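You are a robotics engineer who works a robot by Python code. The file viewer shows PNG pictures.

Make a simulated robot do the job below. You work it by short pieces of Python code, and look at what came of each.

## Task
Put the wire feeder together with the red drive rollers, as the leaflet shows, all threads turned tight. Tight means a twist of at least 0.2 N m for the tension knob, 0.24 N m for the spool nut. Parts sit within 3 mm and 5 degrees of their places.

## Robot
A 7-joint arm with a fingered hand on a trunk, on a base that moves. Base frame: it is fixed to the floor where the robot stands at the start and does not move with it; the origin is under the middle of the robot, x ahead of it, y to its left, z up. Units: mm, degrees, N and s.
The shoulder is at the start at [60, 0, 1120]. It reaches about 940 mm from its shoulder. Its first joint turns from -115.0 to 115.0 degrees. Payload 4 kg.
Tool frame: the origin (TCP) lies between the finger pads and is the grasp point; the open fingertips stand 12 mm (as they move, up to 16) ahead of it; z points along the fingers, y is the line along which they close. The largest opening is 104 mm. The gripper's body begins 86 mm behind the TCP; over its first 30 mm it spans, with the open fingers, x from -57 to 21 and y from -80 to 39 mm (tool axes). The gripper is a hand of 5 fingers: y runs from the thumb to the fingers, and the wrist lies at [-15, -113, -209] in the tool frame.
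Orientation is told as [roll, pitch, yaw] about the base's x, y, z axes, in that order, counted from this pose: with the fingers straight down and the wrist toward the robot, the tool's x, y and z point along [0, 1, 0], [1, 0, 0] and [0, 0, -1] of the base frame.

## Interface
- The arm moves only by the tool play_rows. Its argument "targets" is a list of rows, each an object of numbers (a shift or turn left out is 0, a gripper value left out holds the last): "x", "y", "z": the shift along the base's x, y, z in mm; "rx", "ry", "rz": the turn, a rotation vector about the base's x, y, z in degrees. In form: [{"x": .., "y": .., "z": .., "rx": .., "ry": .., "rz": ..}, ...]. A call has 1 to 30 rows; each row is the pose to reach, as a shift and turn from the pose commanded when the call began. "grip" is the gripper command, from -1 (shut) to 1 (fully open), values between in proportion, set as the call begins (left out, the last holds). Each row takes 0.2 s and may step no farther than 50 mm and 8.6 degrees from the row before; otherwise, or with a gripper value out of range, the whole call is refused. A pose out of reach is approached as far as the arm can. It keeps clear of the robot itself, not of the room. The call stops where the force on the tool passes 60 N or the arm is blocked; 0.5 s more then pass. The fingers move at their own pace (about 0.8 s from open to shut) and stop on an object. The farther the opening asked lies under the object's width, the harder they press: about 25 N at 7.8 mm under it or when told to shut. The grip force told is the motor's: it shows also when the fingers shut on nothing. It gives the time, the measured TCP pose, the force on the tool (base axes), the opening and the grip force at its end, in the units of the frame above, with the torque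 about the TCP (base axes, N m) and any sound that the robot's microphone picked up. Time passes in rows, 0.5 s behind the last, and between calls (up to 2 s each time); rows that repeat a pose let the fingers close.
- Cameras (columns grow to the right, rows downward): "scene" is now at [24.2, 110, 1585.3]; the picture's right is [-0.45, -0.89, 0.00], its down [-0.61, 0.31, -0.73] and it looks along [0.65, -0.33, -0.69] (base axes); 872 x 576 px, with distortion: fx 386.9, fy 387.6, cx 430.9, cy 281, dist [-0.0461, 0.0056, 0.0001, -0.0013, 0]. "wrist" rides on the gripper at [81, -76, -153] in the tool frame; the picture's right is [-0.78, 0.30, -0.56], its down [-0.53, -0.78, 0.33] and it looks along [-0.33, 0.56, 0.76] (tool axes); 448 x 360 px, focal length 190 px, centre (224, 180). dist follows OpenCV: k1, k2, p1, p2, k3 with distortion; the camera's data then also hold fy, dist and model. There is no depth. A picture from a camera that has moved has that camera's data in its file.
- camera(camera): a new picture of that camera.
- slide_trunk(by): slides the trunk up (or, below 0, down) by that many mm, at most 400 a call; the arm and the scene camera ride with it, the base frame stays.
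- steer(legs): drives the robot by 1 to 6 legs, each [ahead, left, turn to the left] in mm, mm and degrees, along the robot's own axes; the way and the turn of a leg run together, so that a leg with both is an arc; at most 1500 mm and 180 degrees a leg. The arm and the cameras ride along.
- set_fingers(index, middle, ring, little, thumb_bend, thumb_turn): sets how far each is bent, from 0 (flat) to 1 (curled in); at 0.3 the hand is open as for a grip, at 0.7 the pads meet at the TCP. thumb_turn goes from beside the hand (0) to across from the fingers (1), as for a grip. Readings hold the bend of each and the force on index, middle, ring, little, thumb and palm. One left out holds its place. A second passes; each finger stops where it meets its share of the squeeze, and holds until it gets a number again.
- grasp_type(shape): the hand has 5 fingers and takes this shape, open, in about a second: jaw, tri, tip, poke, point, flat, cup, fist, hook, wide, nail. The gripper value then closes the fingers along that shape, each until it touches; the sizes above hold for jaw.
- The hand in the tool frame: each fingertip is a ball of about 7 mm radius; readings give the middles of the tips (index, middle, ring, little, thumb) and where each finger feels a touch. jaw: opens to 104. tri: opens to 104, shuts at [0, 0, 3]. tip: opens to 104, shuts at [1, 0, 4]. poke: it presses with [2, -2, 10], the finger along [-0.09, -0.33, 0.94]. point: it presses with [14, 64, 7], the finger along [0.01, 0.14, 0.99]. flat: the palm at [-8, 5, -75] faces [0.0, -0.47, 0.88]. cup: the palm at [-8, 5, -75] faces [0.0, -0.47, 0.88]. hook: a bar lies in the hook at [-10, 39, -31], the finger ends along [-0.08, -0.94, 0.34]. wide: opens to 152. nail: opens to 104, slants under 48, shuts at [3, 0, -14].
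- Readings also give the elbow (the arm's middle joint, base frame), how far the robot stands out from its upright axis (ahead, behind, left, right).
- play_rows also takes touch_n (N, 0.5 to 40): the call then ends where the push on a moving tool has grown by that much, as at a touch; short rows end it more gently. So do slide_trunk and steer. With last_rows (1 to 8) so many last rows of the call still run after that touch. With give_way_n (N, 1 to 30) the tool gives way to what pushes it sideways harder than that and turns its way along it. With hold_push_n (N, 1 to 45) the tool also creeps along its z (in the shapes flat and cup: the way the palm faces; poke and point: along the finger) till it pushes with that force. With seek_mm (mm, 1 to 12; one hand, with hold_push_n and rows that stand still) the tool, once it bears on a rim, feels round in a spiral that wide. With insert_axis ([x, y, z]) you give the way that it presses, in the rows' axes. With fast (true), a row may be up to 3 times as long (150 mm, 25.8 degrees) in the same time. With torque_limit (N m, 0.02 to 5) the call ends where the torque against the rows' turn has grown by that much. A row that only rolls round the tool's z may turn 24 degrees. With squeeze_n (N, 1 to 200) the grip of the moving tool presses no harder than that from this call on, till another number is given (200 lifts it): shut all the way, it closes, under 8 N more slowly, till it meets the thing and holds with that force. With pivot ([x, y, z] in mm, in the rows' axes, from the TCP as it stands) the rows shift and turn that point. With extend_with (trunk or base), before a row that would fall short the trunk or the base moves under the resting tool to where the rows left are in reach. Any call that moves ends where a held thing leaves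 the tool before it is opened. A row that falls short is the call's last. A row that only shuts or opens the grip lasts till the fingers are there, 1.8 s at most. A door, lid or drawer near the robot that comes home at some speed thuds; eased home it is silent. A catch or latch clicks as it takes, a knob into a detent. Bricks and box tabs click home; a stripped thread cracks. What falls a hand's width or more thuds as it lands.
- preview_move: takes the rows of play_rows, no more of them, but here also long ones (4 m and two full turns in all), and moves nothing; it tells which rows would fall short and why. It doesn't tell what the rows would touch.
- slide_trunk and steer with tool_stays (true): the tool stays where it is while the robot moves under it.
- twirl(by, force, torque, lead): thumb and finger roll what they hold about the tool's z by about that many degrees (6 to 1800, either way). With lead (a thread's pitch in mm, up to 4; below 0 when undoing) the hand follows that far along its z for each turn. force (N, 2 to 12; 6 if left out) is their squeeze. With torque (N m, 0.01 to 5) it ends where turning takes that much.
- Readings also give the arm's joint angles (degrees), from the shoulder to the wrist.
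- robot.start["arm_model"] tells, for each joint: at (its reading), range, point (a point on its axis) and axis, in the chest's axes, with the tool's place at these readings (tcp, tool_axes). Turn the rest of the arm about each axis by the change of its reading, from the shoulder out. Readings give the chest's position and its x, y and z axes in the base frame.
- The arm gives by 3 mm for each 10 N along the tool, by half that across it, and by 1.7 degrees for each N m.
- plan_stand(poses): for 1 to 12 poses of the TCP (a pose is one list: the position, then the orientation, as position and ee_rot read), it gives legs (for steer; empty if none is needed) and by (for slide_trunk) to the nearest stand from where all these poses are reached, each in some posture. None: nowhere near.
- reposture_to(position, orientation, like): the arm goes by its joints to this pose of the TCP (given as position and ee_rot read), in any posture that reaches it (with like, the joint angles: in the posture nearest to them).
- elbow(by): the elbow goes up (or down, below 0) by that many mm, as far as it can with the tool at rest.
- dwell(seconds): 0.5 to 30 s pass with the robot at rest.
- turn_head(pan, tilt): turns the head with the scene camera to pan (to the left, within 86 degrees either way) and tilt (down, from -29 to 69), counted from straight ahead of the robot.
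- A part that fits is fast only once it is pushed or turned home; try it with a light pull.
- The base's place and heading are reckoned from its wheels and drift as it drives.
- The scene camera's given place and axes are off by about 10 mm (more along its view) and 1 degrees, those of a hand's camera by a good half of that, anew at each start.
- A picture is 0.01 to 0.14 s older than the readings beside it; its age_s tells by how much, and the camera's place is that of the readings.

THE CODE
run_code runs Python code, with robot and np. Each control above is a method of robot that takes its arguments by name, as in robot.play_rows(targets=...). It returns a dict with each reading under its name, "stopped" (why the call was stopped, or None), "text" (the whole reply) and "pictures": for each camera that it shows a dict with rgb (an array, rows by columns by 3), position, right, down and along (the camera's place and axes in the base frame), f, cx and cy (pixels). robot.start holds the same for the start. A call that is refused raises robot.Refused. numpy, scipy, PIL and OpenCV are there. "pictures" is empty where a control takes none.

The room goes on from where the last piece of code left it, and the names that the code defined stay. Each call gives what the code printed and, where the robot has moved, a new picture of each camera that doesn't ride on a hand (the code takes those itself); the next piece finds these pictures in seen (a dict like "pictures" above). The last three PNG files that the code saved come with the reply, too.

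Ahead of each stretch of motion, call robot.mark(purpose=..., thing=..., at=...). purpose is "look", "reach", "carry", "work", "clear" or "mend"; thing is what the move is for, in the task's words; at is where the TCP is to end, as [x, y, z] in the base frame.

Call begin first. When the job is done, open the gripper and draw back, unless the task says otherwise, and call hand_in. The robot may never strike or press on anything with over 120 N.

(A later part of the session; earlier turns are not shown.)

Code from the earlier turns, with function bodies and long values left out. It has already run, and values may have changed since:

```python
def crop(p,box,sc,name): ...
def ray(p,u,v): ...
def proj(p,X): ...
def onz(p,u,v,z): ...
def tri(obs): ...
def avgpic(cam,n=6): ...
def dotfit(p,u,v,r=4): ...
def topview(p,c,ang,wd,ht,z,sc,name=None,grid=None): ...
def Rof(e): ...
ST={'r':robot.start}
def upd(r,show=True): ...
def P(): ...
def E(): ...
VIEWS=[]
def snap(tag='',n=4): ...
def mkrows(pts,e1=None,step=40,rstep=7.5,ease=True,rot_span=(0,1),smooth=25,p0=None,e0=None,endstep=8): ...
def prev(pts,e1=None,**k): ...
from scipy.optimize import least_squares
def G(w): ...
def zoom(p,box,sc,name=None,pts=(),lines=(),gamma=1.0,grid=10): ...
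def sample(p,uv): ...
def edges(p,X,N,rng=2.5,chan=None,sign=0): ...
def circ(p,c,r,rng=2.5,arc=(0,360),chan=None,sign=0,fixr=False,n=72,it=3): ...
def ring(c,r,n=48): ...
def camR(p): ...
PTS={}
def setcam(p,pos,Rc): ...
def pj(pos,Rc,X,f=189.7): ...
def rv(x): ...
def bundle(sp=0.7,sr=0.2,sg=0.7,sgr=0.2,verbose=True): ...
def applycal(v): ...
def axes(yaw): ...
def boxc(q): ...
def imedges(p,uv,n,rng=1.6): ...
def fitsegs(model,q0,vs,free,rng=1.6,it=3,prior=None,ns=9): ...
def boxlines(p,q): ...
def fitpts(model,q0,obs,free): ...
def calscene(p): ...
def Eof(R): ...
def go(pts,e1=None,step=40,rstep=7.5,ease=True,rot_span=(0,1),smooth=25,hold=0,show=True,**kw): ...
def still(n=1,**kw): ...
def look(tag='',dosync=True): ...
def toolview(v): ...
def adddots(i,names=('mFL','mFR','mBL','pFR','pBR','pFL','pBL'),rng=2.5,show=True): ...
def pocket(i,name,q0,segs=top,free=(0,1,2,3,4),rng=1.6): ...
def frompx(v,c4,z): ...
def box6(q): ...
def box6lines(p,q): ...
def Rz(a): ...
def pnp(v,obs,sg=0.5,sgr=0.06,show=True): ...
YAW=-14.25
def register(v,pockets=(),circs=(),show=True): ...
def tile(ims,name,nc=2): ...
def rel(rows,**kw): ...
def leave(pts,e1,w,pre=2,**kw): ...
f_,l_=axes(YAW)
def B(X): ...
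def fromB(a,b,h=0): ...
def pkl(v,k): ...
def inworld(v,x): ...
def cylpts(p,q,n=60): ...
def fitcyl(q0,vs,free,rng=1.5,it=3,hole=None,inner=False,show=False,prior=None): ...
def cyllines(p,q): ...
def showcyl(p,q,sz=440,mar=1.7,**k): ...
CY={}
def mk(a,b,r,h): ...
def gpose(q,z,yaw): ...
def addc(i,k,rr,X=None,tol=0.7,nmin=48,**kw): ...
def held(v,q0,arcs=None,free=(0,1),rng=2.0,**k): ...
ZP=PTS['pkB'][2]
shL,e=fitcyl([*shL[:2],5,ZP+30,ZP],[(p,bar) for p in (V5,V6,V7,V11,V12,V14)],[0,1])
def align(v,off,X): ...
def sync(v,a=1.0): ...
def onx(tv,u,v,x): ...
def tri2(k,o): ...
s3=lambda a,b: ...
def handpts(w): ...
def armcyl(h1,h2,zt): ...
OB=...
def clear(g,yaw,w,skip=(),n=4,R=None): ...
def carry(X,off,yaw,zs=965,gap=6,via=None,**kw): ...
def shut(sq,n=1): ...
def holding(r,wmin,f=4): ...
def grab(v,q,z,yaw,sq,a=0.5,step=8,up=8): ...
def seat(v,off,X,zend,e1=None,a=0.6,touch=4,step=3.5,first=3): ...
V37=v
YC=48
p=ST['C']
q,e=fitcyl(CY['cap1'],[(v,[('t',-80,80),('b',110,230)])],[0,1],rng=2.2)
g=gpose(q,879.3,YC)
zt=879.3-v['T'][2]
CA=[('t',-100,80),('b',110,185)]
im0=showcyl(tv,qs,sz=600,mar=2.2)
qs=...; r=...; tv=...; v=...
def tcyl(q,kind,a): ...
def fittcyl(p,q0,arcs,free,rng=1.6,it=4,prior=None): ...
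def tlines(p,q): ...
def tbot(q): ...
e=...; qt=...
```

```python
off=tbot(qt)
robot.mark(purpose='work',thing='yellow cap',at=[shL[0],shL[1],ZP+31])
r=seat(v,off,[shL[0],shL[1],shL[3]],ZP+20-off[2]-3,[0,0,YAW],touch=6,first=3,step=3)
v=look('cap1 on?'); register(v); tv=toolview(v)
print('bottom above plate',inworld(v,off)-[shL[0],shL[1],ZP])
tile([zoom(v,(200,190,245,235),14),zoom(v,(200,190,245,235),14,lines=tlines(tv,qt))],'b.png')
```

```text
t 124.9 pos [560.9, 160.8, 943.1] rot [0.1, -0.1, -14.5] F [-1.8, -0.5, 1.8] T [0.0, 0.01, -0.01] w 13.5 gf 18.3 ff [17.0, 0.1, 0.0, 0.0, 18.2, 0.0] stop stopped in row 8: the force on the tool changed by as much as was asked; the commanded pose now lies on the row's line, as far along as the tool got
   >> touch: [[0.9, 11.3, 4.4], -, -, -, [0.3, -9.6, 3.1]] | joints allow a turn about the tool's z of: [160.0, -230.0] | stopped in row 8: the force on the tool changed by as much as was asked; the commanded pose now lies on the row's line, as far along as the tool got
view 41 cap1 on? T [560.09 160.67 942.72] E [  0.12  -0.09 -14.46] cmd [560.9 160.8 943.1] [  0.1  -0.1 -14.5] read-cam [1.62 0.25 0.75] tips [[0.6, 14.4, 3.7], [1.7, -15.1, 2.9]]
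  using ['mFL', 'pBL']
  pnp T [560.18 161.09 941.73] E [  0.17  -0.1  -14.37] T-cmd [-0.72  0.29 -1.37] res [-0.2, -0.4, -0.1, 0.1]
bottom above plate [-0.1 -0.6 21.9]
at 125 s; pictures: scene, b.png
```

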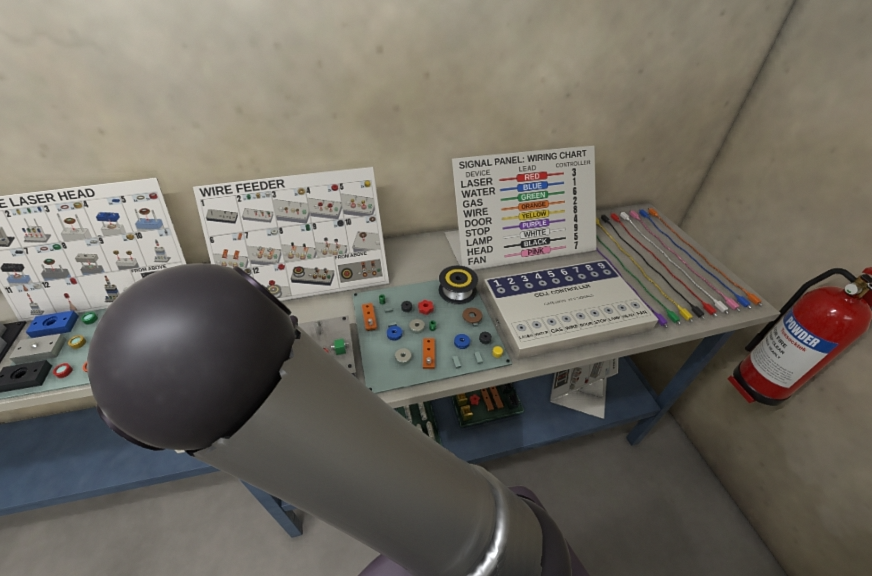

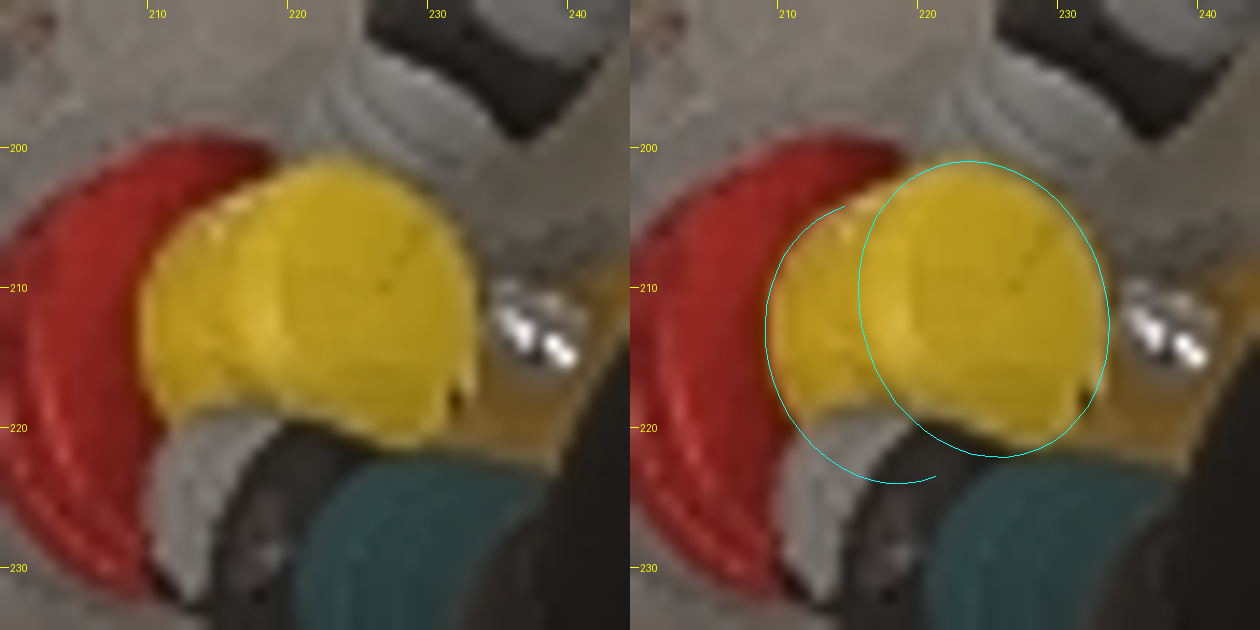

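```python
r=still(8,hold_push_n=20)
v=look('cap1 pressed'); register(v); tv=toolview(v)
qt2,e=fittcyl(tv,qt,[('t',-95,85),('b',105,190)],[0,1,3,4,6],prior=lambda q:[(q[0]-0.8)/0.6,(q[1]+0.3)/0.8,q[3]/8,q[4]/8]); print(qt2,e,tbot(qt2))
print('bottom above plate',inworld(v,tbot(qt2))-[shL[0],shL[1],ZP])
tile([zoom(v,(200,190,245,235),14),zoom(v,(200,190,245,235),14,lines=tlines(tv,qt))],'b.png')
```

```text
t 126.7 pos [561.2, 162.0, 941.7] rot [0.5, -0.5, -14.5] F [-1.8, -1.2, 20.5] T [-0.01, -0.04, -0.01] w 14.0 gf 17.8 ff [21.5, 0.0, 0.0, 0.0, 24.1, 0.1] stop None
   >> mean force: [-1.53, -0.95, 16.27] | touch: [[0.7, 13.3, 6.0], -, -, -, [-0.1, -11.7, 5.5]] | joints allow a turn about the tool's z of: [160.0, -230.0]
view 42 cap1 pressed T [560.79 161.34 941.09] E [  0.53  -0.54 -14.48] cmd [561.2 162.  941.7] [  0.5  -0.5 -14.5] read-cam [0.81 1.32 1.22] tips [[0.1, 15.0, 3.4], [-0.2, -15.0, 3.1]]
  using ['mFL', 'pFR', 'pBL']
  pnp T [560.6  161.4  940.14] E [  0.56  -0.55 -14.4 ] T-cmd [-0.6  -0.6  -1.56] res [-0.1, -0.1, 0.1, -0.1, -0.2, 0.2]
[ 1.  -0.3 -3.3 -8.2 -7.5 10.9  7.6 14.1] 0.15 [ 1.8 -1.2 -9.7]
bottom above plate [ 0.8 -1.  21.6]
at 127 s; pictures: scene, b.png
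```

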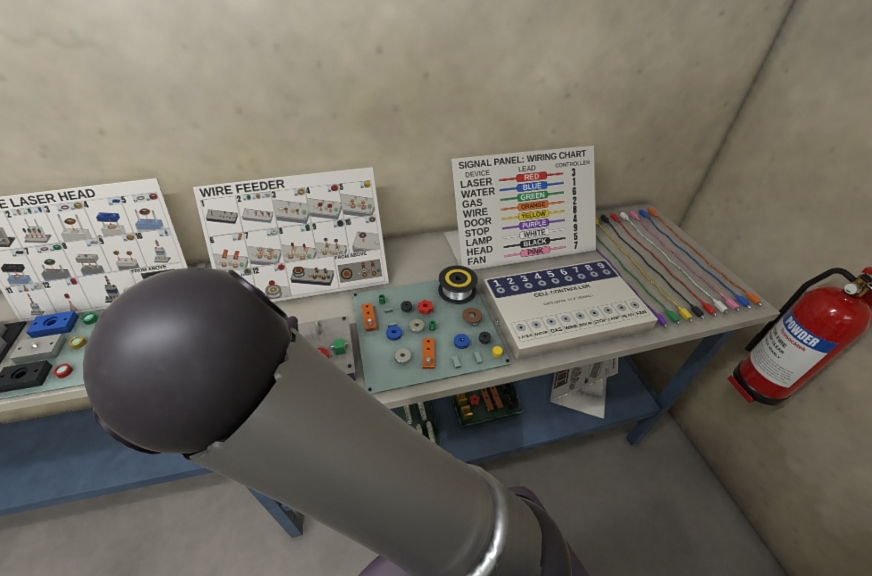

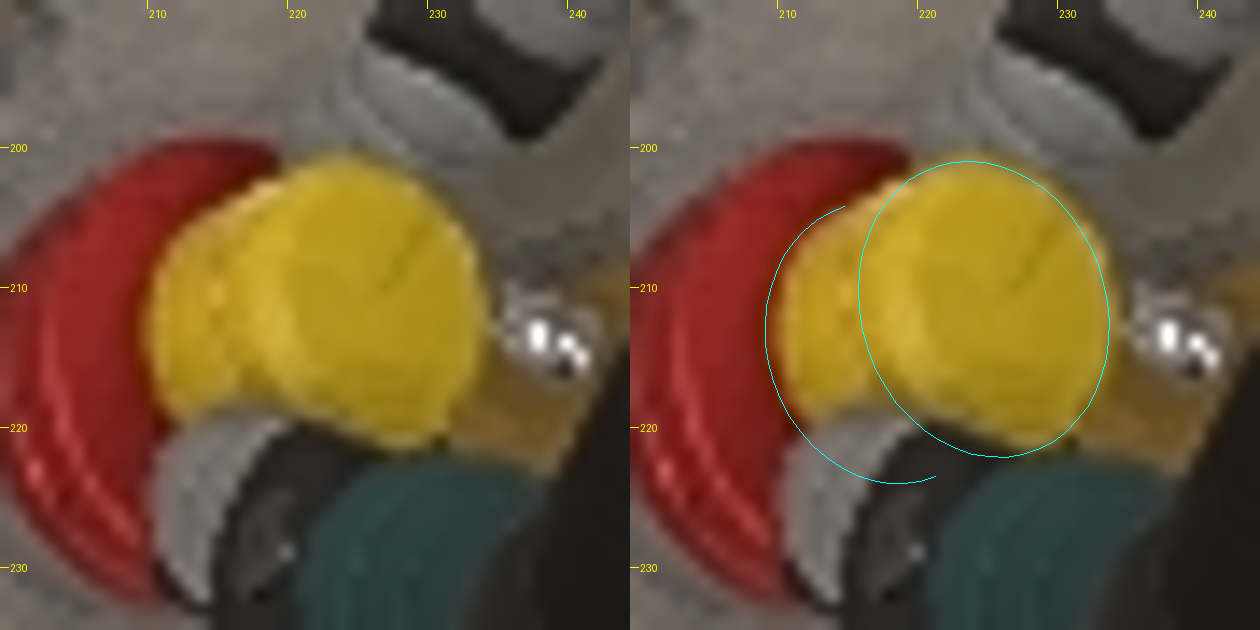

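```python
def capheight(v,sh,arcs=CA,rarcs=[('t',130,235),('b',150,200)]):
    qr,e=fitcyl([sh[0],sh[1],17.7,ZP+19.6,ZP+8.2],[(v,rarcs)],[0,1]); 
    def mdl(dz): return [qr[0],qr[1],10.9,ZP+dz+14.1,ZP+dz]
    q,e2=fitcyl(mdl(21),[(v,arcs)],[3,4],rng=2)
    print('roller',qr[:2]-sh[:2],e,'cap top',round(q[3]-ZP,1),'bottom',round(q[4]-ZP,1),e2); return qr,q
for w in (VIEWS[41],VIEWS[42]): capheight(w,shL)
r=rel([[0,0,3],[0,0,6]])
r=rel([[0,0,0.7],[0,0,1.4],[0,0,2.1],[0,0,2.1],[0,0,2.1]])
v=look('cap1 pulled'); register(v); tv=toolview(v)
qr,qc=capheight(v,shL)
tile([zoom(v,(195,190,245,240),13),zoom(v,(195,190,245,240),13,lines=cyllines(v,qr)+cyllines(v,qc))],'b.png')
```

```text
roller [0.9 1. ] 0.49 cap top 36.9 bottom 24.7 0.39
roller [-0.4 -0.2] 0.35 cap top 35.7 bottom 22.0 0.21
t 127.4 pos [561.1, 162.0, 942.0] rot [0.3, -0.3, -14.5] F [-1.0, 0.0, 9.0] T [0.02, -0.09, -0.05] w 14.0 gf 18.1 ff [18.3, 0.1, 0.1, 0.0, 18.3, 0.0] stop None
   >> touch: [[1.1, 11.7, 4.9], -, -, -, [0.2, -10.6, 2.7]] | joints allow a turn about the tool's z of: [160.0, -230.0]
t 128.5 pos [560.9, 160.9, 942.6] rot [0.2, -0.2, -14.5] F [0.2, 0.2, 5.5] T [-0.05, -0.02, -0.03] w 13.9 gf 17.9 ff [18.1, 0.0, 0.0, 0.0, 18.1, 0.1] stop None
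   >> mean force: [-0.16, 0.02, 5.16] | touch: [[0.8, 11.6, 4.3], -, -, -, [-0.3, -10.5, 1.8]] | joints allow a turn about the tool's z of: [160.0, -230.0]
view 43 cap1 pulled T [560.43 161.08 941.84] E [  0.24  -0.24 -14.45] cmd [561.2 162.  949.8] [  0.5  -0.5 -14.5] read-cam [ 0.95 -0.35  1.52] tips [[1.8, 14.9, 4.0], [0.2, -14.1, 3.2]]
  using ['mFL', 'pBL']
  pnp T [560.24 161.6  940.82] E [  0.27  -0.26 -14.38] T-cmd [-0.96 -0.4  -8.98] res [-0.1, -0.1, -0.1, 0.1]
roller [0.4 0.4] 0.44 cap top 35.8 bottom 23.3 0.37
at 129 s; pictures: scene, b.png
```

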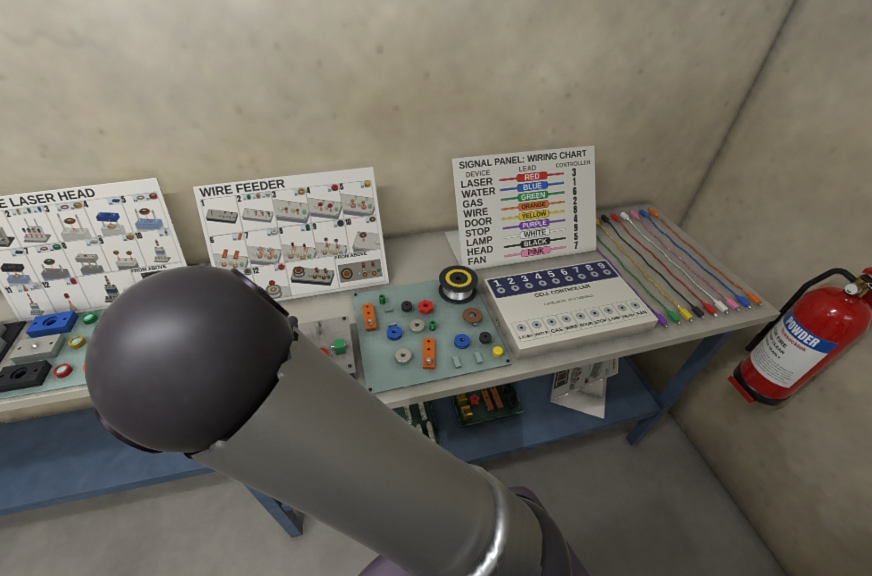

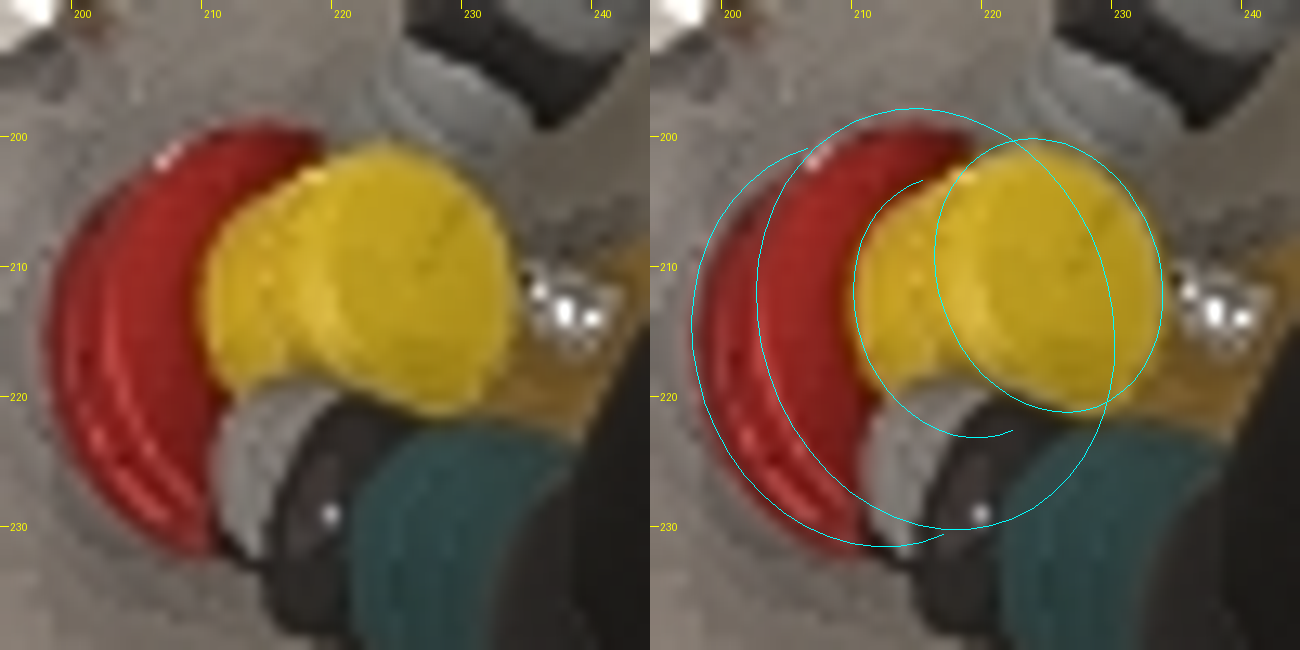

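```python
r=rel([[0,0,2],[0,0,4],[0,0,5.3],[0,0,5.3],[0,0,5.3]])
v=look('cap1 pulled'); register(v); tv=toolview(v)
qr,qc=capheight(v,shL)
tile([zoom(v,(195,190,245,240),13),zoom(v,(195,190,245,240),13,lines=cyllines(v,qr)+cyllines(v,qc))],'b.png')
```

```text
t 129.6 pos [560.0, 161.6, 944.9] rot [0.2, -0.1, -14.4] F [0.4, 0.0, -0.8] T [0.01, -0.02, 0.01] w 13.9 gf 17.5 ff [18.0, 0.1, 0.0, 0.2, 17.9, 0.1] stop None
   >> mean force: [-0.12, -0.08, 0.32] | touch: [[1.6, 11.2, 2.5], -, -, -, [-0.5, -9.9, 1.8]] | joints allow a turn about the tool's z of: [160.0, -230.0]
view 44 cap1 pulled T [560.47 162.   945.14] E [  0.2   -0.12 -14.39] cmd [561.2 162.  955.1] [  0.5  -0.5 -14.5] read-cam [-0.93 -0.8  -0.48] tips [[1.8, 14.9, 4.0], [0.2, -14.1, 3.2]]
  using ['mFL', 'pFR', 'pBL']
  pnp T [560.21 162.25 944.81] E [  0.18  -0.09 -14.38] T-cmd [ -0.99   0.25 -10.29] res [-0.1, 0.0, 0.0, 0.0, -0.1, 0.2]
roller [-0.2  0.5] 0.24 cap top 39.2 bottom 25.5 0.11
at 130 s; pictures: scene, b.png
```

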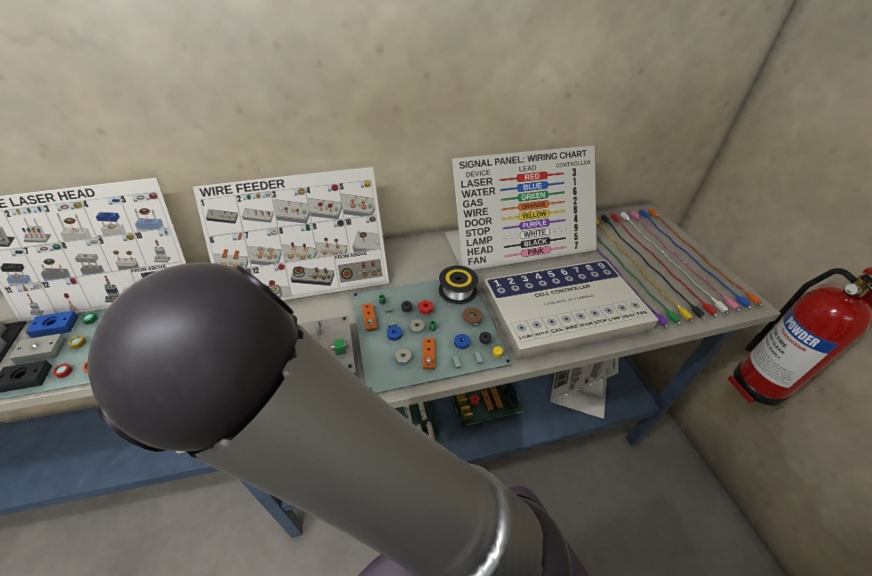

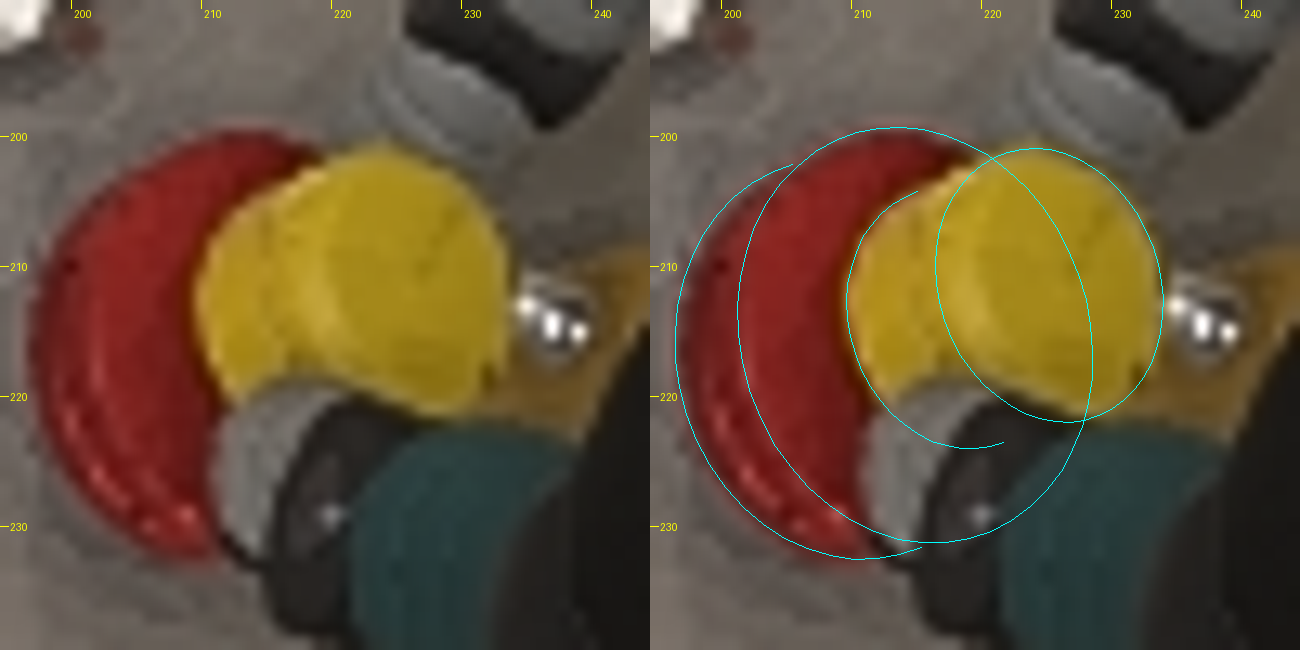

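```python
sync(v); p=ST['C']
robot.mark(purpose='work',thing='yellow cap',at=[p[0],p[1],ZP+35+11])
r=go([p+[0,0,-3.5]],step=3,ease=False)
p=ST['C']
r=leave([p+[0,0,19]],[0,0,YAW],30,pre=1,step=10)
v=look('over cap1'); register(v)
qr,qc=capheight(v,shL,arcs=[('t',-90,90),('b',105,240)],rarcs=[('t',110,250),('b',110,250)])
tile([zoom(v,(185,190,235,240),13),zoom(v,(185,190,235,240),13,lines=cyllines(v,qr)+cyllines(v,qc))],'b.png')
```

```text
t 130.3 pos [560.5, 160.7, 942.5] rot [0.1, 0.0, -14.4] F [-0.7, 0.2, 1.3] T [0.02, 0.01, 0.0] w 13.9 gf 18.0 ff [17.5, 0.2, 0.1, 0.1, 18.2, 0.0] stop None
   >> touch: [[2.3, 11.0, 2.2], -, -, -, [-0.3, -9.6, 1.6]] | joints allow a turn about the tool's z of: [160.0, -230.0]
t 132.0 pos [561.7, 161.2, 960.9] rot [-0.4, 0.1, -14.0] F [0.4, -0.5, -0.5] T [-0.02, -0.02, -0.04] w 29.7 gf 0.0 ff [0.0, 0.0, 0.1, 0.0, 0.0, 0.1] stop None
   >> joints allow a turn about the tool's z of: [150.0, -220.0]
view 45 over cap1 T [561.16 160.88 960.3 ] E [ -0.31   0.02 -13.98] cmd [560.21 162.25 960.31] [  0.     0.   -14.25] read-cam [1.08 0.65 1.19] tips [[-0.8, 23.3, 4.3], [-0.4, -23.3, 2.2]]
  using ['mFL', 'pFR', 'pBL']
  pnp T [560.69 161.26 959.38] E [ -0.24  -0.   -13.92] T-cmd [ 0.48 -1.   -0.93] res [0.0, -0.0, -0.0, -0.1, -0.2, 0.2]
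roller [-0.8  0.1] 0.28 cap top 35.2 bottom 23.0 0.3
at 132 s; pictures: scene, b.png
```

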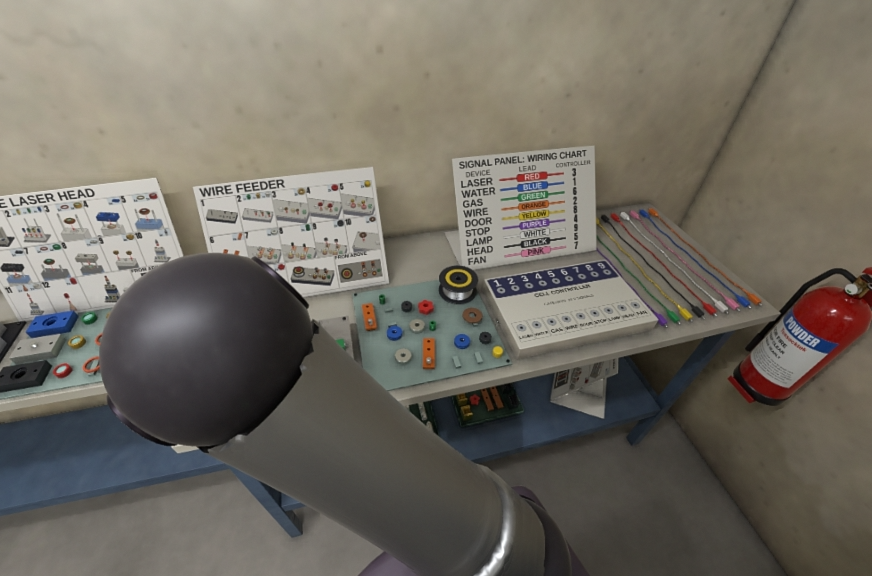

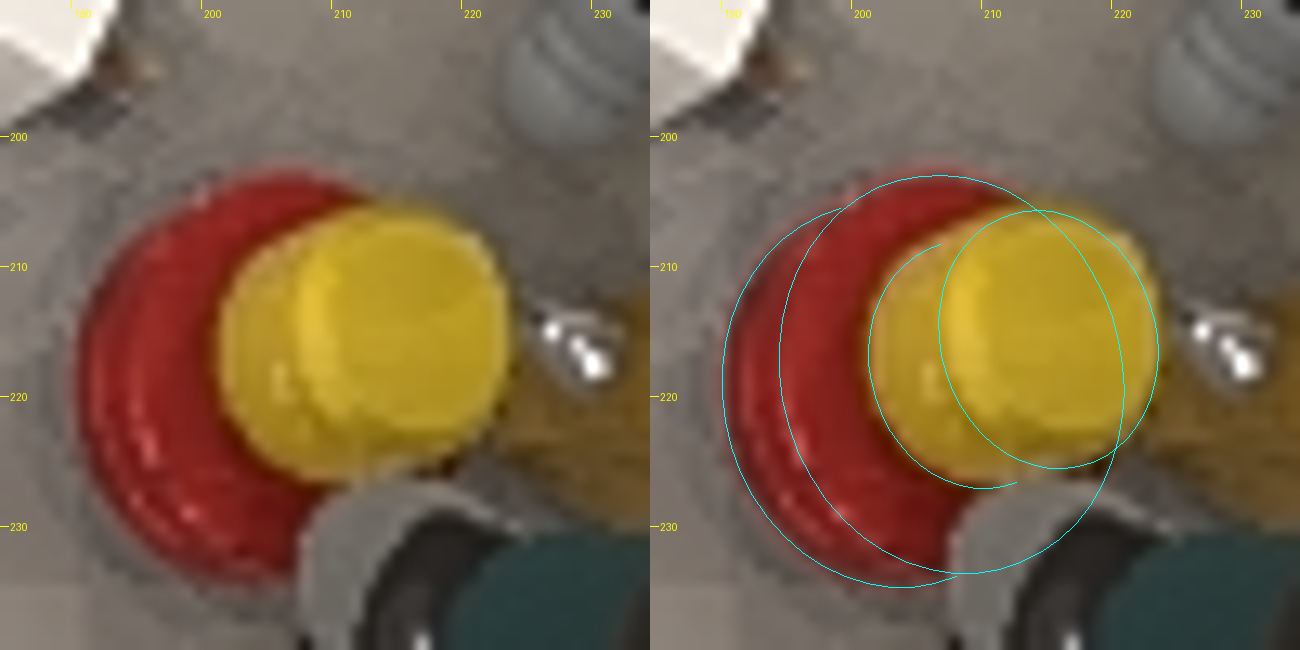

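```python
r=still(1,grip=-1,squeeze_n=10)
z0=P()[2]
r=go([ST['C']+[0.3,0.3,-8]],step=2,ease=False,touch_n=3)
v=look('touch cap'); register(v)
r=still(12,hold_push_n=35)
print(r['text'])
v=look('cap1 top pressed'); register(v)
qr,qc=capheight(v,shL,arcs=[('t',-90,-20),('b',105,200)],rarcs=[('t',110,220),('b',110,220)])
tile([zoom(v,(190,190,240,240),13),zoom(v,(190,190,240,240),13,lines=cyllines(v,qr)+cyllines(v,qc))],'b.png')
```

```text
t 133.7 pos [561.7, 161.0, 960.9] rot [-0.4, 0.1, -13.9] F [0.3, 0.0, -0.2] T [0.02, 0.0, -0.01] w 0.1 gf 9.9 ff [0.0, 0.0, 0.1, 0.0, 0.0, 0.0] stop None
   >> mean force: [0.0, -0.05, 0.22] | joints allow a turn about the tool's z of: [150.0, -220.0]
t 135.1 pos [560.0, 161.8, 959.3] rot [-0.3, 0.2, -13.9] F [0.1, 0.5, -0.1] T [0.03, 0.01, -0.02] w 0.1 gf 9.7 ff [0.0, 0.0, 0.0, 0.0, 0.0, 0.1] stop stopped in row 4: the force on the tool changed by as much as was asked; the commanded pose now lies on the row's line, as far along as the tool got
   >> joints allow a turn about the tool's z of: [160.0, -220.0] | stopped in row 4: the force on the tool changed by as much as was asked; the commanded pose now lies on the row's line, as far along as the tool got
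view 46 touch cap T [560.95 161.8  958.52] E [ -0.32   0.08 -13.96] cmd [560.  161.8 959.3] [ -0.3   0.2 -13.9] read-cam [-1.9   0.01  1.56] tips [[2.4, 1.4, 4.1], [-1.2, -7.4, 2.7]]
  using ['mFL', 'pFR', 'pBL']
  pnp T [560.94 162.29 957.75] E [ -0.33   0.05 -13.97] T-cmd [ 0.94  0.49 -1.55] res [-0.0, -0.1, 0.1, 0.1, -0.4, 0.2]
t 137.8 pos [563.5, 161.3, 957.7] rot [0.5, -0.5, -14.2] F [0.0, -2.2, 35.0] T [0.06, 0.11, -0.02] w 0.1 gf 5.0 ff [24.2, 0.0, 0.0, 0.0, 21.1, 0.0] stop None
   >> mean force: [-0.2, -1.62, 28.44] | touch: [[4.9, 0.8, 9.3], -, -, -, [-1.0, -9.6, 8.9]] | joints allow a turn about the tool's z of: [160.0, -230.0] | heard: snap
t: 137.8
position: [563.5, 161.3, 957.7]
ee_rot: [0.5, -0.5, -14.2]
force: [0.0, -2.2, 35.0]
mean force: [-0.2, -1.62, 28.44]
ft_torque: [0.06, 0.11, -0.02]
width: 0.1
gripper_force: 5.0
shape: tip
bend: [0.72, 0.97, 0.99, 1.0, 0.69, 1.0]
finger forces: [24.2, 0.0, 0.0, 0.0, 21.1, 0.0]
fingertips: [[2.7, -0.6, 3.1], [-8.8, -2.3, -54.3], [-24.1, -6.1, -60.9], [-35.9, -7.1, -67.4], [-3.9, -9.0, 3.3]]
touch: [[4.9, 0.8, 9.3], -, -, -, [-1.0, -9.6, 8.9]]
joint angles: [-49.5, 36.0, -32.8, 104.6, -17.9, 15.0, 57.3]
elbow: [196.5, 155.6, 1402.8]
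joints allow a turn about the tool's z of: [160.0, -230.0]
trunk travel left (down, up): [-700.0, 290.0]
robot x, y, heading: [1.0, 0.9, -0.3]
stands out: [606.0, 276.0, 276.0, 276.0]
chest position: [-0.7, -1.4, 1119.7]
chest axes: [[1.0, 0.0, 0.0013], [0.0, 1.0, -0.0004], [-0.0013, 0.0004, 1.0]]
head pan, tilt: [-27.1, 43.4]
heard: snap
view 47 cap1 top pressed T [563.5  161.32 957.24] E [  0.52  -0.53 -14.09] cmd [563.5 161.3 957.7] [  0.5  -0.5 -14.2] read-cam [-0.   -0.03  0.92] tips [[2.7, -0.6, 3.1], [-3.9, -9.0, 3.3]]
  using ['mFL', 'pFR', 'pBL']
  pnp T [562.94 161.73 955.74] E [  0.54  -0.49 -14.01] T-cmd [-0.56  0.43 -1.96] res [-0.2, -0.0, -0.1, 0.0, -0.2, 0.5]
roller [-0.5  0. ] 0.18 cap top 36.7 bottom 21.3 0.2
at 138 s; pictures: scene, b.png
```

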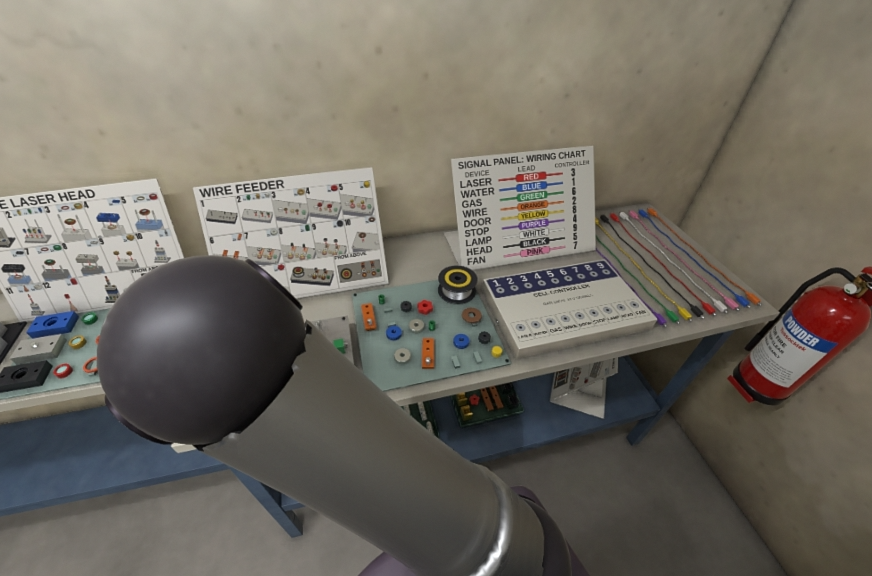

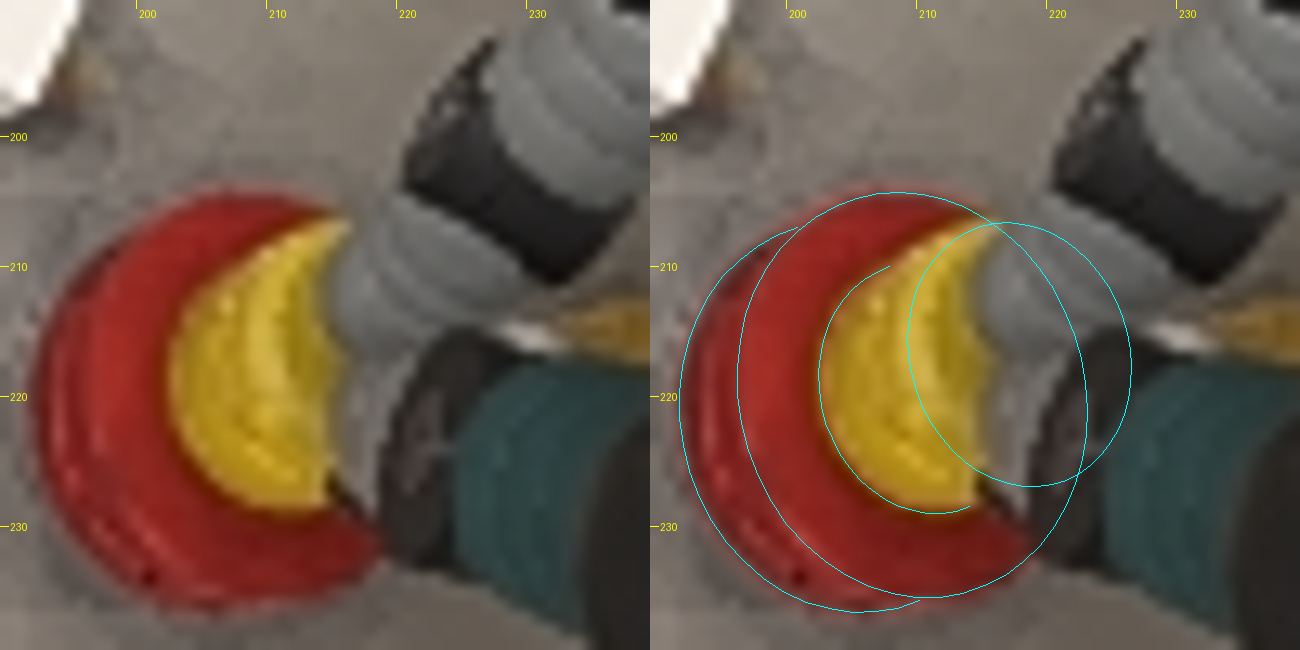

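```python
def relieve(F,extra=3):
    d=0.5*F+extra
    return rel([[0,0,d*0.45],[0,0,d*0.85],[0,0,d]])
r=relieve(35,4)
v=look('relieved'); register(v); sync(v)
g=gpose(shL,ZP+35.5,YAW)
p=ST['C']
r=leave([[g[0],g[1],p[2]-2],g],[0,0,YAW],32,pre=1,step=7,smooth=1)
r=shut(10)
r=rel([[0,0,1.5],[0,0,3],[0,0,3],[0,0,3]])
```

```text
t 138.9 pos [560.6, 161.1, 961.3] rot [-0.2, 0.1, -14.0] F [0.2, 0.7, -0.4] T [0.0, 0.01, 0.0] w 0.1 gf 10.4 ff [0.1, 0.0, 0.0, 0.0, 0.1, 0.0] stop None
   >> joints allow a turn about the tool's z of: [150.0, -220.0]
view 48 relieved T [560.65 161.75 961.17] E [ -0.23   0.06 -13.97] cmd [563.5 161.3 979.2] [  0.5  -0.5 -14.2] read-cam [-0.09 -1.3   0.26] tips [[1.7, 1.6, 4.0], [-3.0, -5.7, 2.7]]
  using ['mFL', 'pFR', 'pBL']
  pnp T [560.23 161.95 960.48] E [ -0.27   0.07 -13.97] T-cmd [ -3.27   0.65 -18.72] res [-0.1, 0.0, -0.0, -0.0, 0.0, 0.2]
t 141.4 pos [560.5, 159.8, 945.0] rot [0.3, 0.0, -14.6] F [-0.1, -0.1, -0.2] T [-0.02, 0.03, -0.01] w 30.9 gf 0.1 ff [0.0, 0.0, 0.0, 0.0, 0.0, 0.1] stop None
   >> joints allow a turn about the tool's z of: [160.0, -230.0]
t 143.0 pos [560.8, 160.0, 944.7] rot [0.3, 0.0, -14.5] F [-0.6, -0.1, 0.2] T [-0.01, -0.05, 0.05] w 15.5 gf 10.0 ff [9.2, 0.0, 0.1, 0.0, 9.6, 0.1] stop None
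   >> mean force: [-0.16, -0.19, -0.03] | touch: [[-0.5, 10.7, 4.4], -, -, -, [1.2, -11.0, 3.3]] | joints allow a turn about the tool's z of: [160.0, -230.0]
t 144.0 pos [561.5, 160.4, 946.4] rot [0.3, 0.1, -14.5] F [1.3, -0.8, -5.0] T [-0.03, 0.01, 0.0] w 14.8 gf 9.6 ff [9.4, 0.0, 0.0, 0.1, 8.6, 0.1] stop None
   >> mean force: [1.14, -0.98, -5.12] | touch: [[0.5, 11.3, 4.5], -, -, -, [1.2, -10.6, 3.3]] | joints allow a turn about the tool's z of: [160.0, -230.0]
at 144 s; pictures: scene
```

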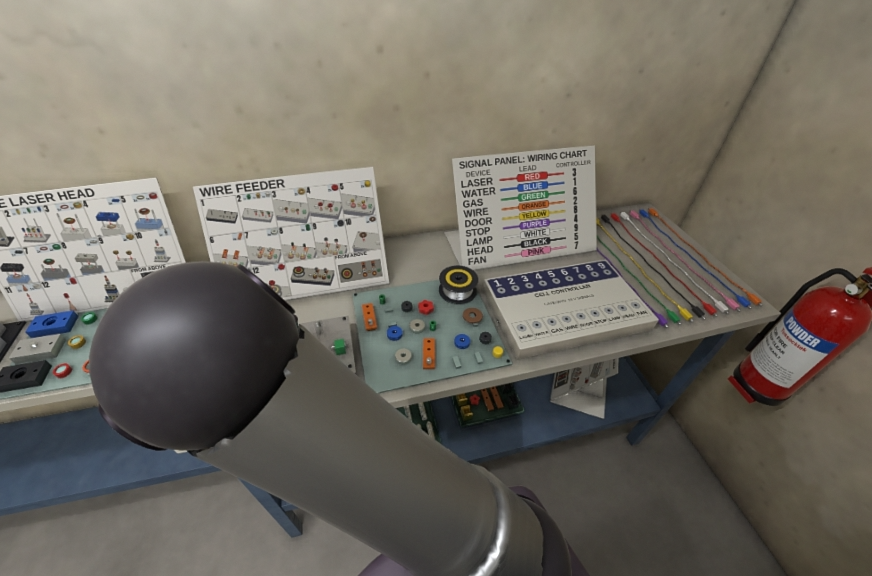

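```python
def topz(h): return ZP+h+11.3
X=PTS['pkG']+3.0*f_
robot.mark(purpose='work',thing='green wire guide',at=[X[0],X[1],topz(21.3)])
p=ST['C']
r=leave([[p[0],p[1],972],[X[0]+8,X[1]+30,972],[X[0],X[1],topz(21.3)+14]],[0,0,YAW],30,pre=1,step=25)
r=go([[X[0],X[1],topz(21.3)+2.5]],step=3,grip=-1,squeeze_n=10,hold=1)
v=look('over green'); register(v)
print(B(v['T']))
zoom(v,(0,0,448,360),3,'a.png',grid=0);
```

```text
t 147.8 pos [553.3, 38.4, 955.2] rot [0.4, 0.1, -14.5] F [-0.3, -0.4, 0.5] T [0.02, 0.0, -0.01] w 28.4 gf 0.1 ff [0.0, 0.0, 0.0, 0.0, 0.0, 0.0] stop None
   >> joints allow a turn about the tool's z of: [180.0, -220.0]
t 149.8 pos [551.5, 37.8, 945.8] rot [0.3, 0.1, -14.5] F [0.3, 1.0, -0.1] T [0.0, 0.01, 0.01] w 0.0 gf 10.1 ff [0.0, 0.1, 0.0, 0.0, 0.1, 0.0] stop None
   >> joints allow a turn about the tool's z of: [180.0, -220.0]
view 49 over green T [551.32  38.33 945.33] E [  0.29   0.02 -14.45] cmd [551.98  38.12 943.94] [  0.     0.   -14.25] read-cam [ 0.37 -1.07  0.93] tips [[1.5, 0.7, 2.8], [-1.2, -8.0, 3.0]]
  using ['mFL', 'mBL', 'pFR', 'pBR']
  pnp T [552.03  38.29 944.76] E [  0.28  -0.05 -14.39] T-cmd [0.05 0.17 0.82] res [0.1, -0.2, -0.1, 0.1, 0.1, -0.1, -0.2, 0.2]
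[  2.9 -81.1  35.9]
at 150 s; pictures: scene, a.png
```

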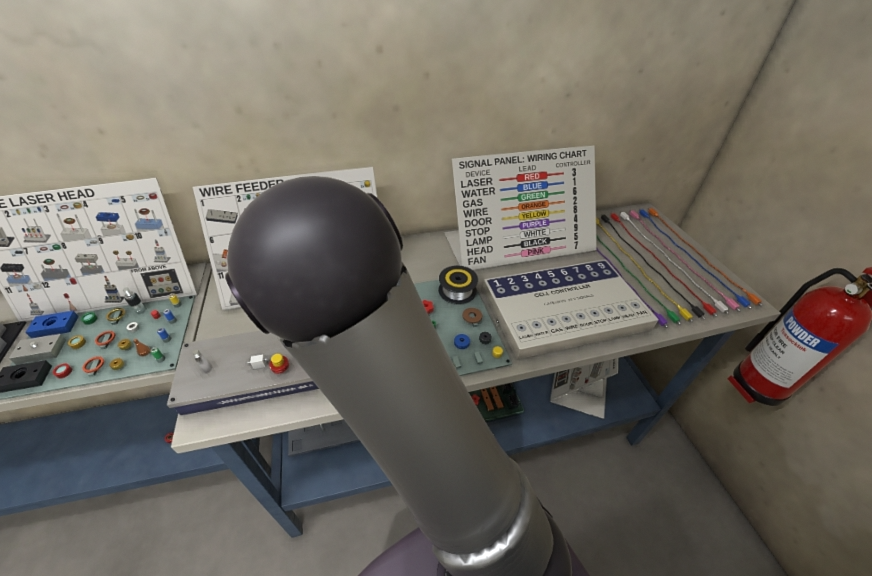

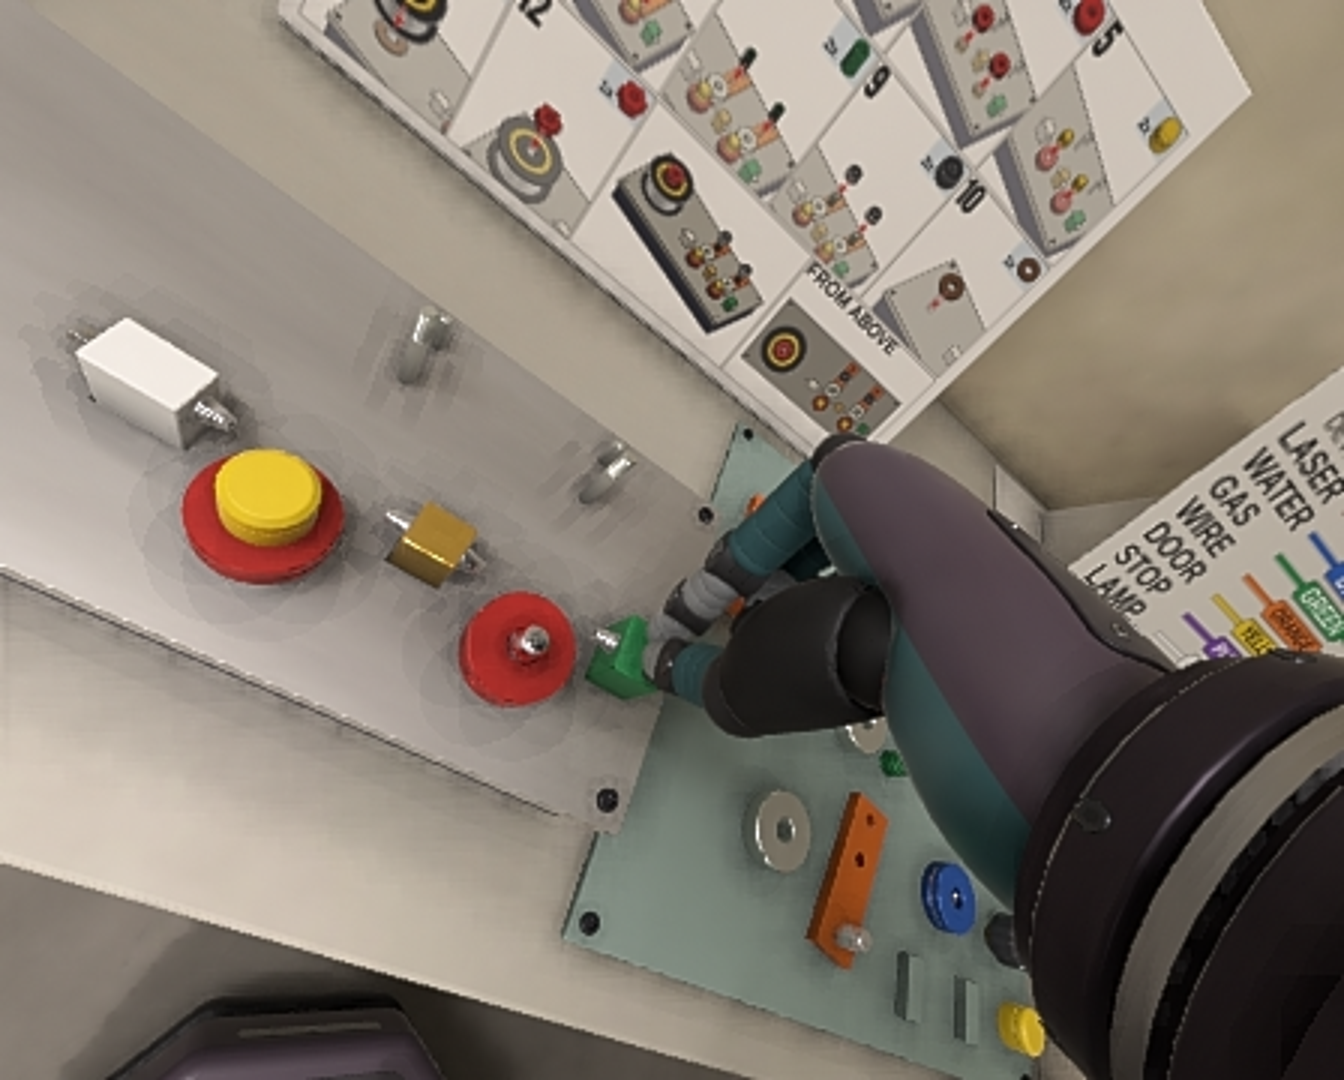

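```python
V49=v
r=still(14,hold_push_n=38)
v=look('green top pressed'); register(v); print(B(v['T']))
```

```text
t 153.8 pos [552.3, 42.3, 942.7] rot [0.6, -0.5, -14.3] F [-6.0, 6.2, 35.6] T [-0.03, 0.32, -0.07] w 0.0 gf 10.0 ff [0.0, 0.0, 0.0, 0.1, 43.7, 0.0] stop None
   >> mean force: [-6.4, 4.45, 32.28] | touch: [-, -, -, -, [-3.1, -4.3, 9.1]] | joints allow a turn about the tool's z of: [180.0, -220.0]
view 50 green top pressed T [552.97  42.24 942.37] E [  0.69  -0.52 -14.29] cmd [552.3  42.3 942.7] [  0.6  -0.5 -14.3] read-cam [-1.35  0.11  0.67] tips [[3.1, -1.3, 1.6], [-6.7, -2.3, 1.1]]
  using ['mFL', 'pFR', 'pBR']
  pnp T [552.56  42.59 941.62] E [  0.76  -0.48 -14.33] T-cmd [ 0.26  0.29 -1.08] res [-0.1, 0.0, -0.1, 0.1, 0.1, 0.3]
[  2.4 -76.8  32.8]
at 154 s; pictures: scene
```

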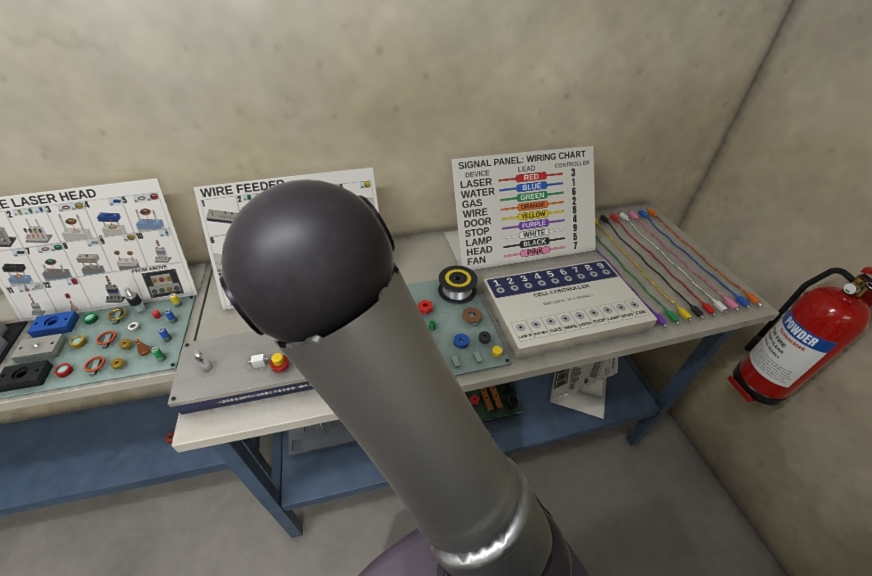

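```python
robot.mark(purpose='clear',thing='green wire guide',at=[552,38.3,955])
r=relieve(38,12)
ST['C']=P(); ST['CE']=E()
OB.pop('cap1'); YC=-45
g=gpose(CY['cap2'],880.0,YC); print(clear(g,YC,32,['cap2']))
robot.mark(purpose='reach',thing='yellow cap',at=list(g))
p=ST['C']
r=go([[p[0]-8,p[1]-20,p[2]+18],g+[18,45,85],g+[0,0,24]],[0,0,YC],grip=G(33),rot_span=(0.1,0.9))
v=look('hover cap2'); register(v,circs=[('grey1',17.6),('grey2',17.6),('k1h',3.3),('k2h',3.3)])
q,e=fitcyl([*CY['cap2'][:2],10.9,879.2,865.3],[(v,[('t',-80,80),('b',110,230)])],[0,1],rng=2.2); print(q,e,CY['cap2'])
zoom(v,(0,0,448,360),3,'a.png',grid=0)
showcyl(v,q,sz=700,mar=3).save('b.png')
```

```text
t 154.8 pos [552.4, 38.9, 955.4] rot [0.2, 0.2, -14.4] F [-0.1, -0.2, 0.5] T [0.01, -0.06, -0.03] w 0.0 gf 10.0 ff [0.1, 0.0, 0.1, 0.0, 0.0, 0.0] stop None
   >> joints allow a turn about the tool's z of: [180.0, -220.0]
[(8.2, 'ctrl', 'ring'), (9.8, 'k2', 'index'), (58.8, 'washer', 'index'), (60.2, 'blue2', 'index')]
t 158.6 pos [408.8, -271.5, 904.9] rot [-0.1, -0.2, -45.0] F [0.3, 0.1, -0.3] T [-0.01, 0.03, 0.03] w 32.5 gf 0.1 ff [0.1, 0.0, 0.0, 0.0, 0.0, 0.0] stop None
   >> joints allow a turn about the tool's z of: [210.0, -20.0]
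view 51 hover cap2 T [ 409.12 -271.87  904.56] E [ -0.05  -0.33 -44.98] cmd [ 409.8  -270.93  904.  ] [  0.   0. -45.] read-cam [-0.64  0.74  0.68] tips [[-0.1, 23.2, 4.7], [0.0, -24.3, 2.7]]
  using ['grey2', 'k1h', 'k2h']
  pnp T [ 409.   -271.86  903.66] E [ -0.03  -0.39 -44.97] T-cmd [-0.81 -0.93 -0.34] res [0.1, 0.1, -0.1, 0.0, -0.2, 0.1]
[ 410.5 -272.1   10.9  879.2  865.3] 0.1 [ 410.4 -271.5   10.   881.3  864.8]
at 159 s; pictures: scene, a.png, b.png
```

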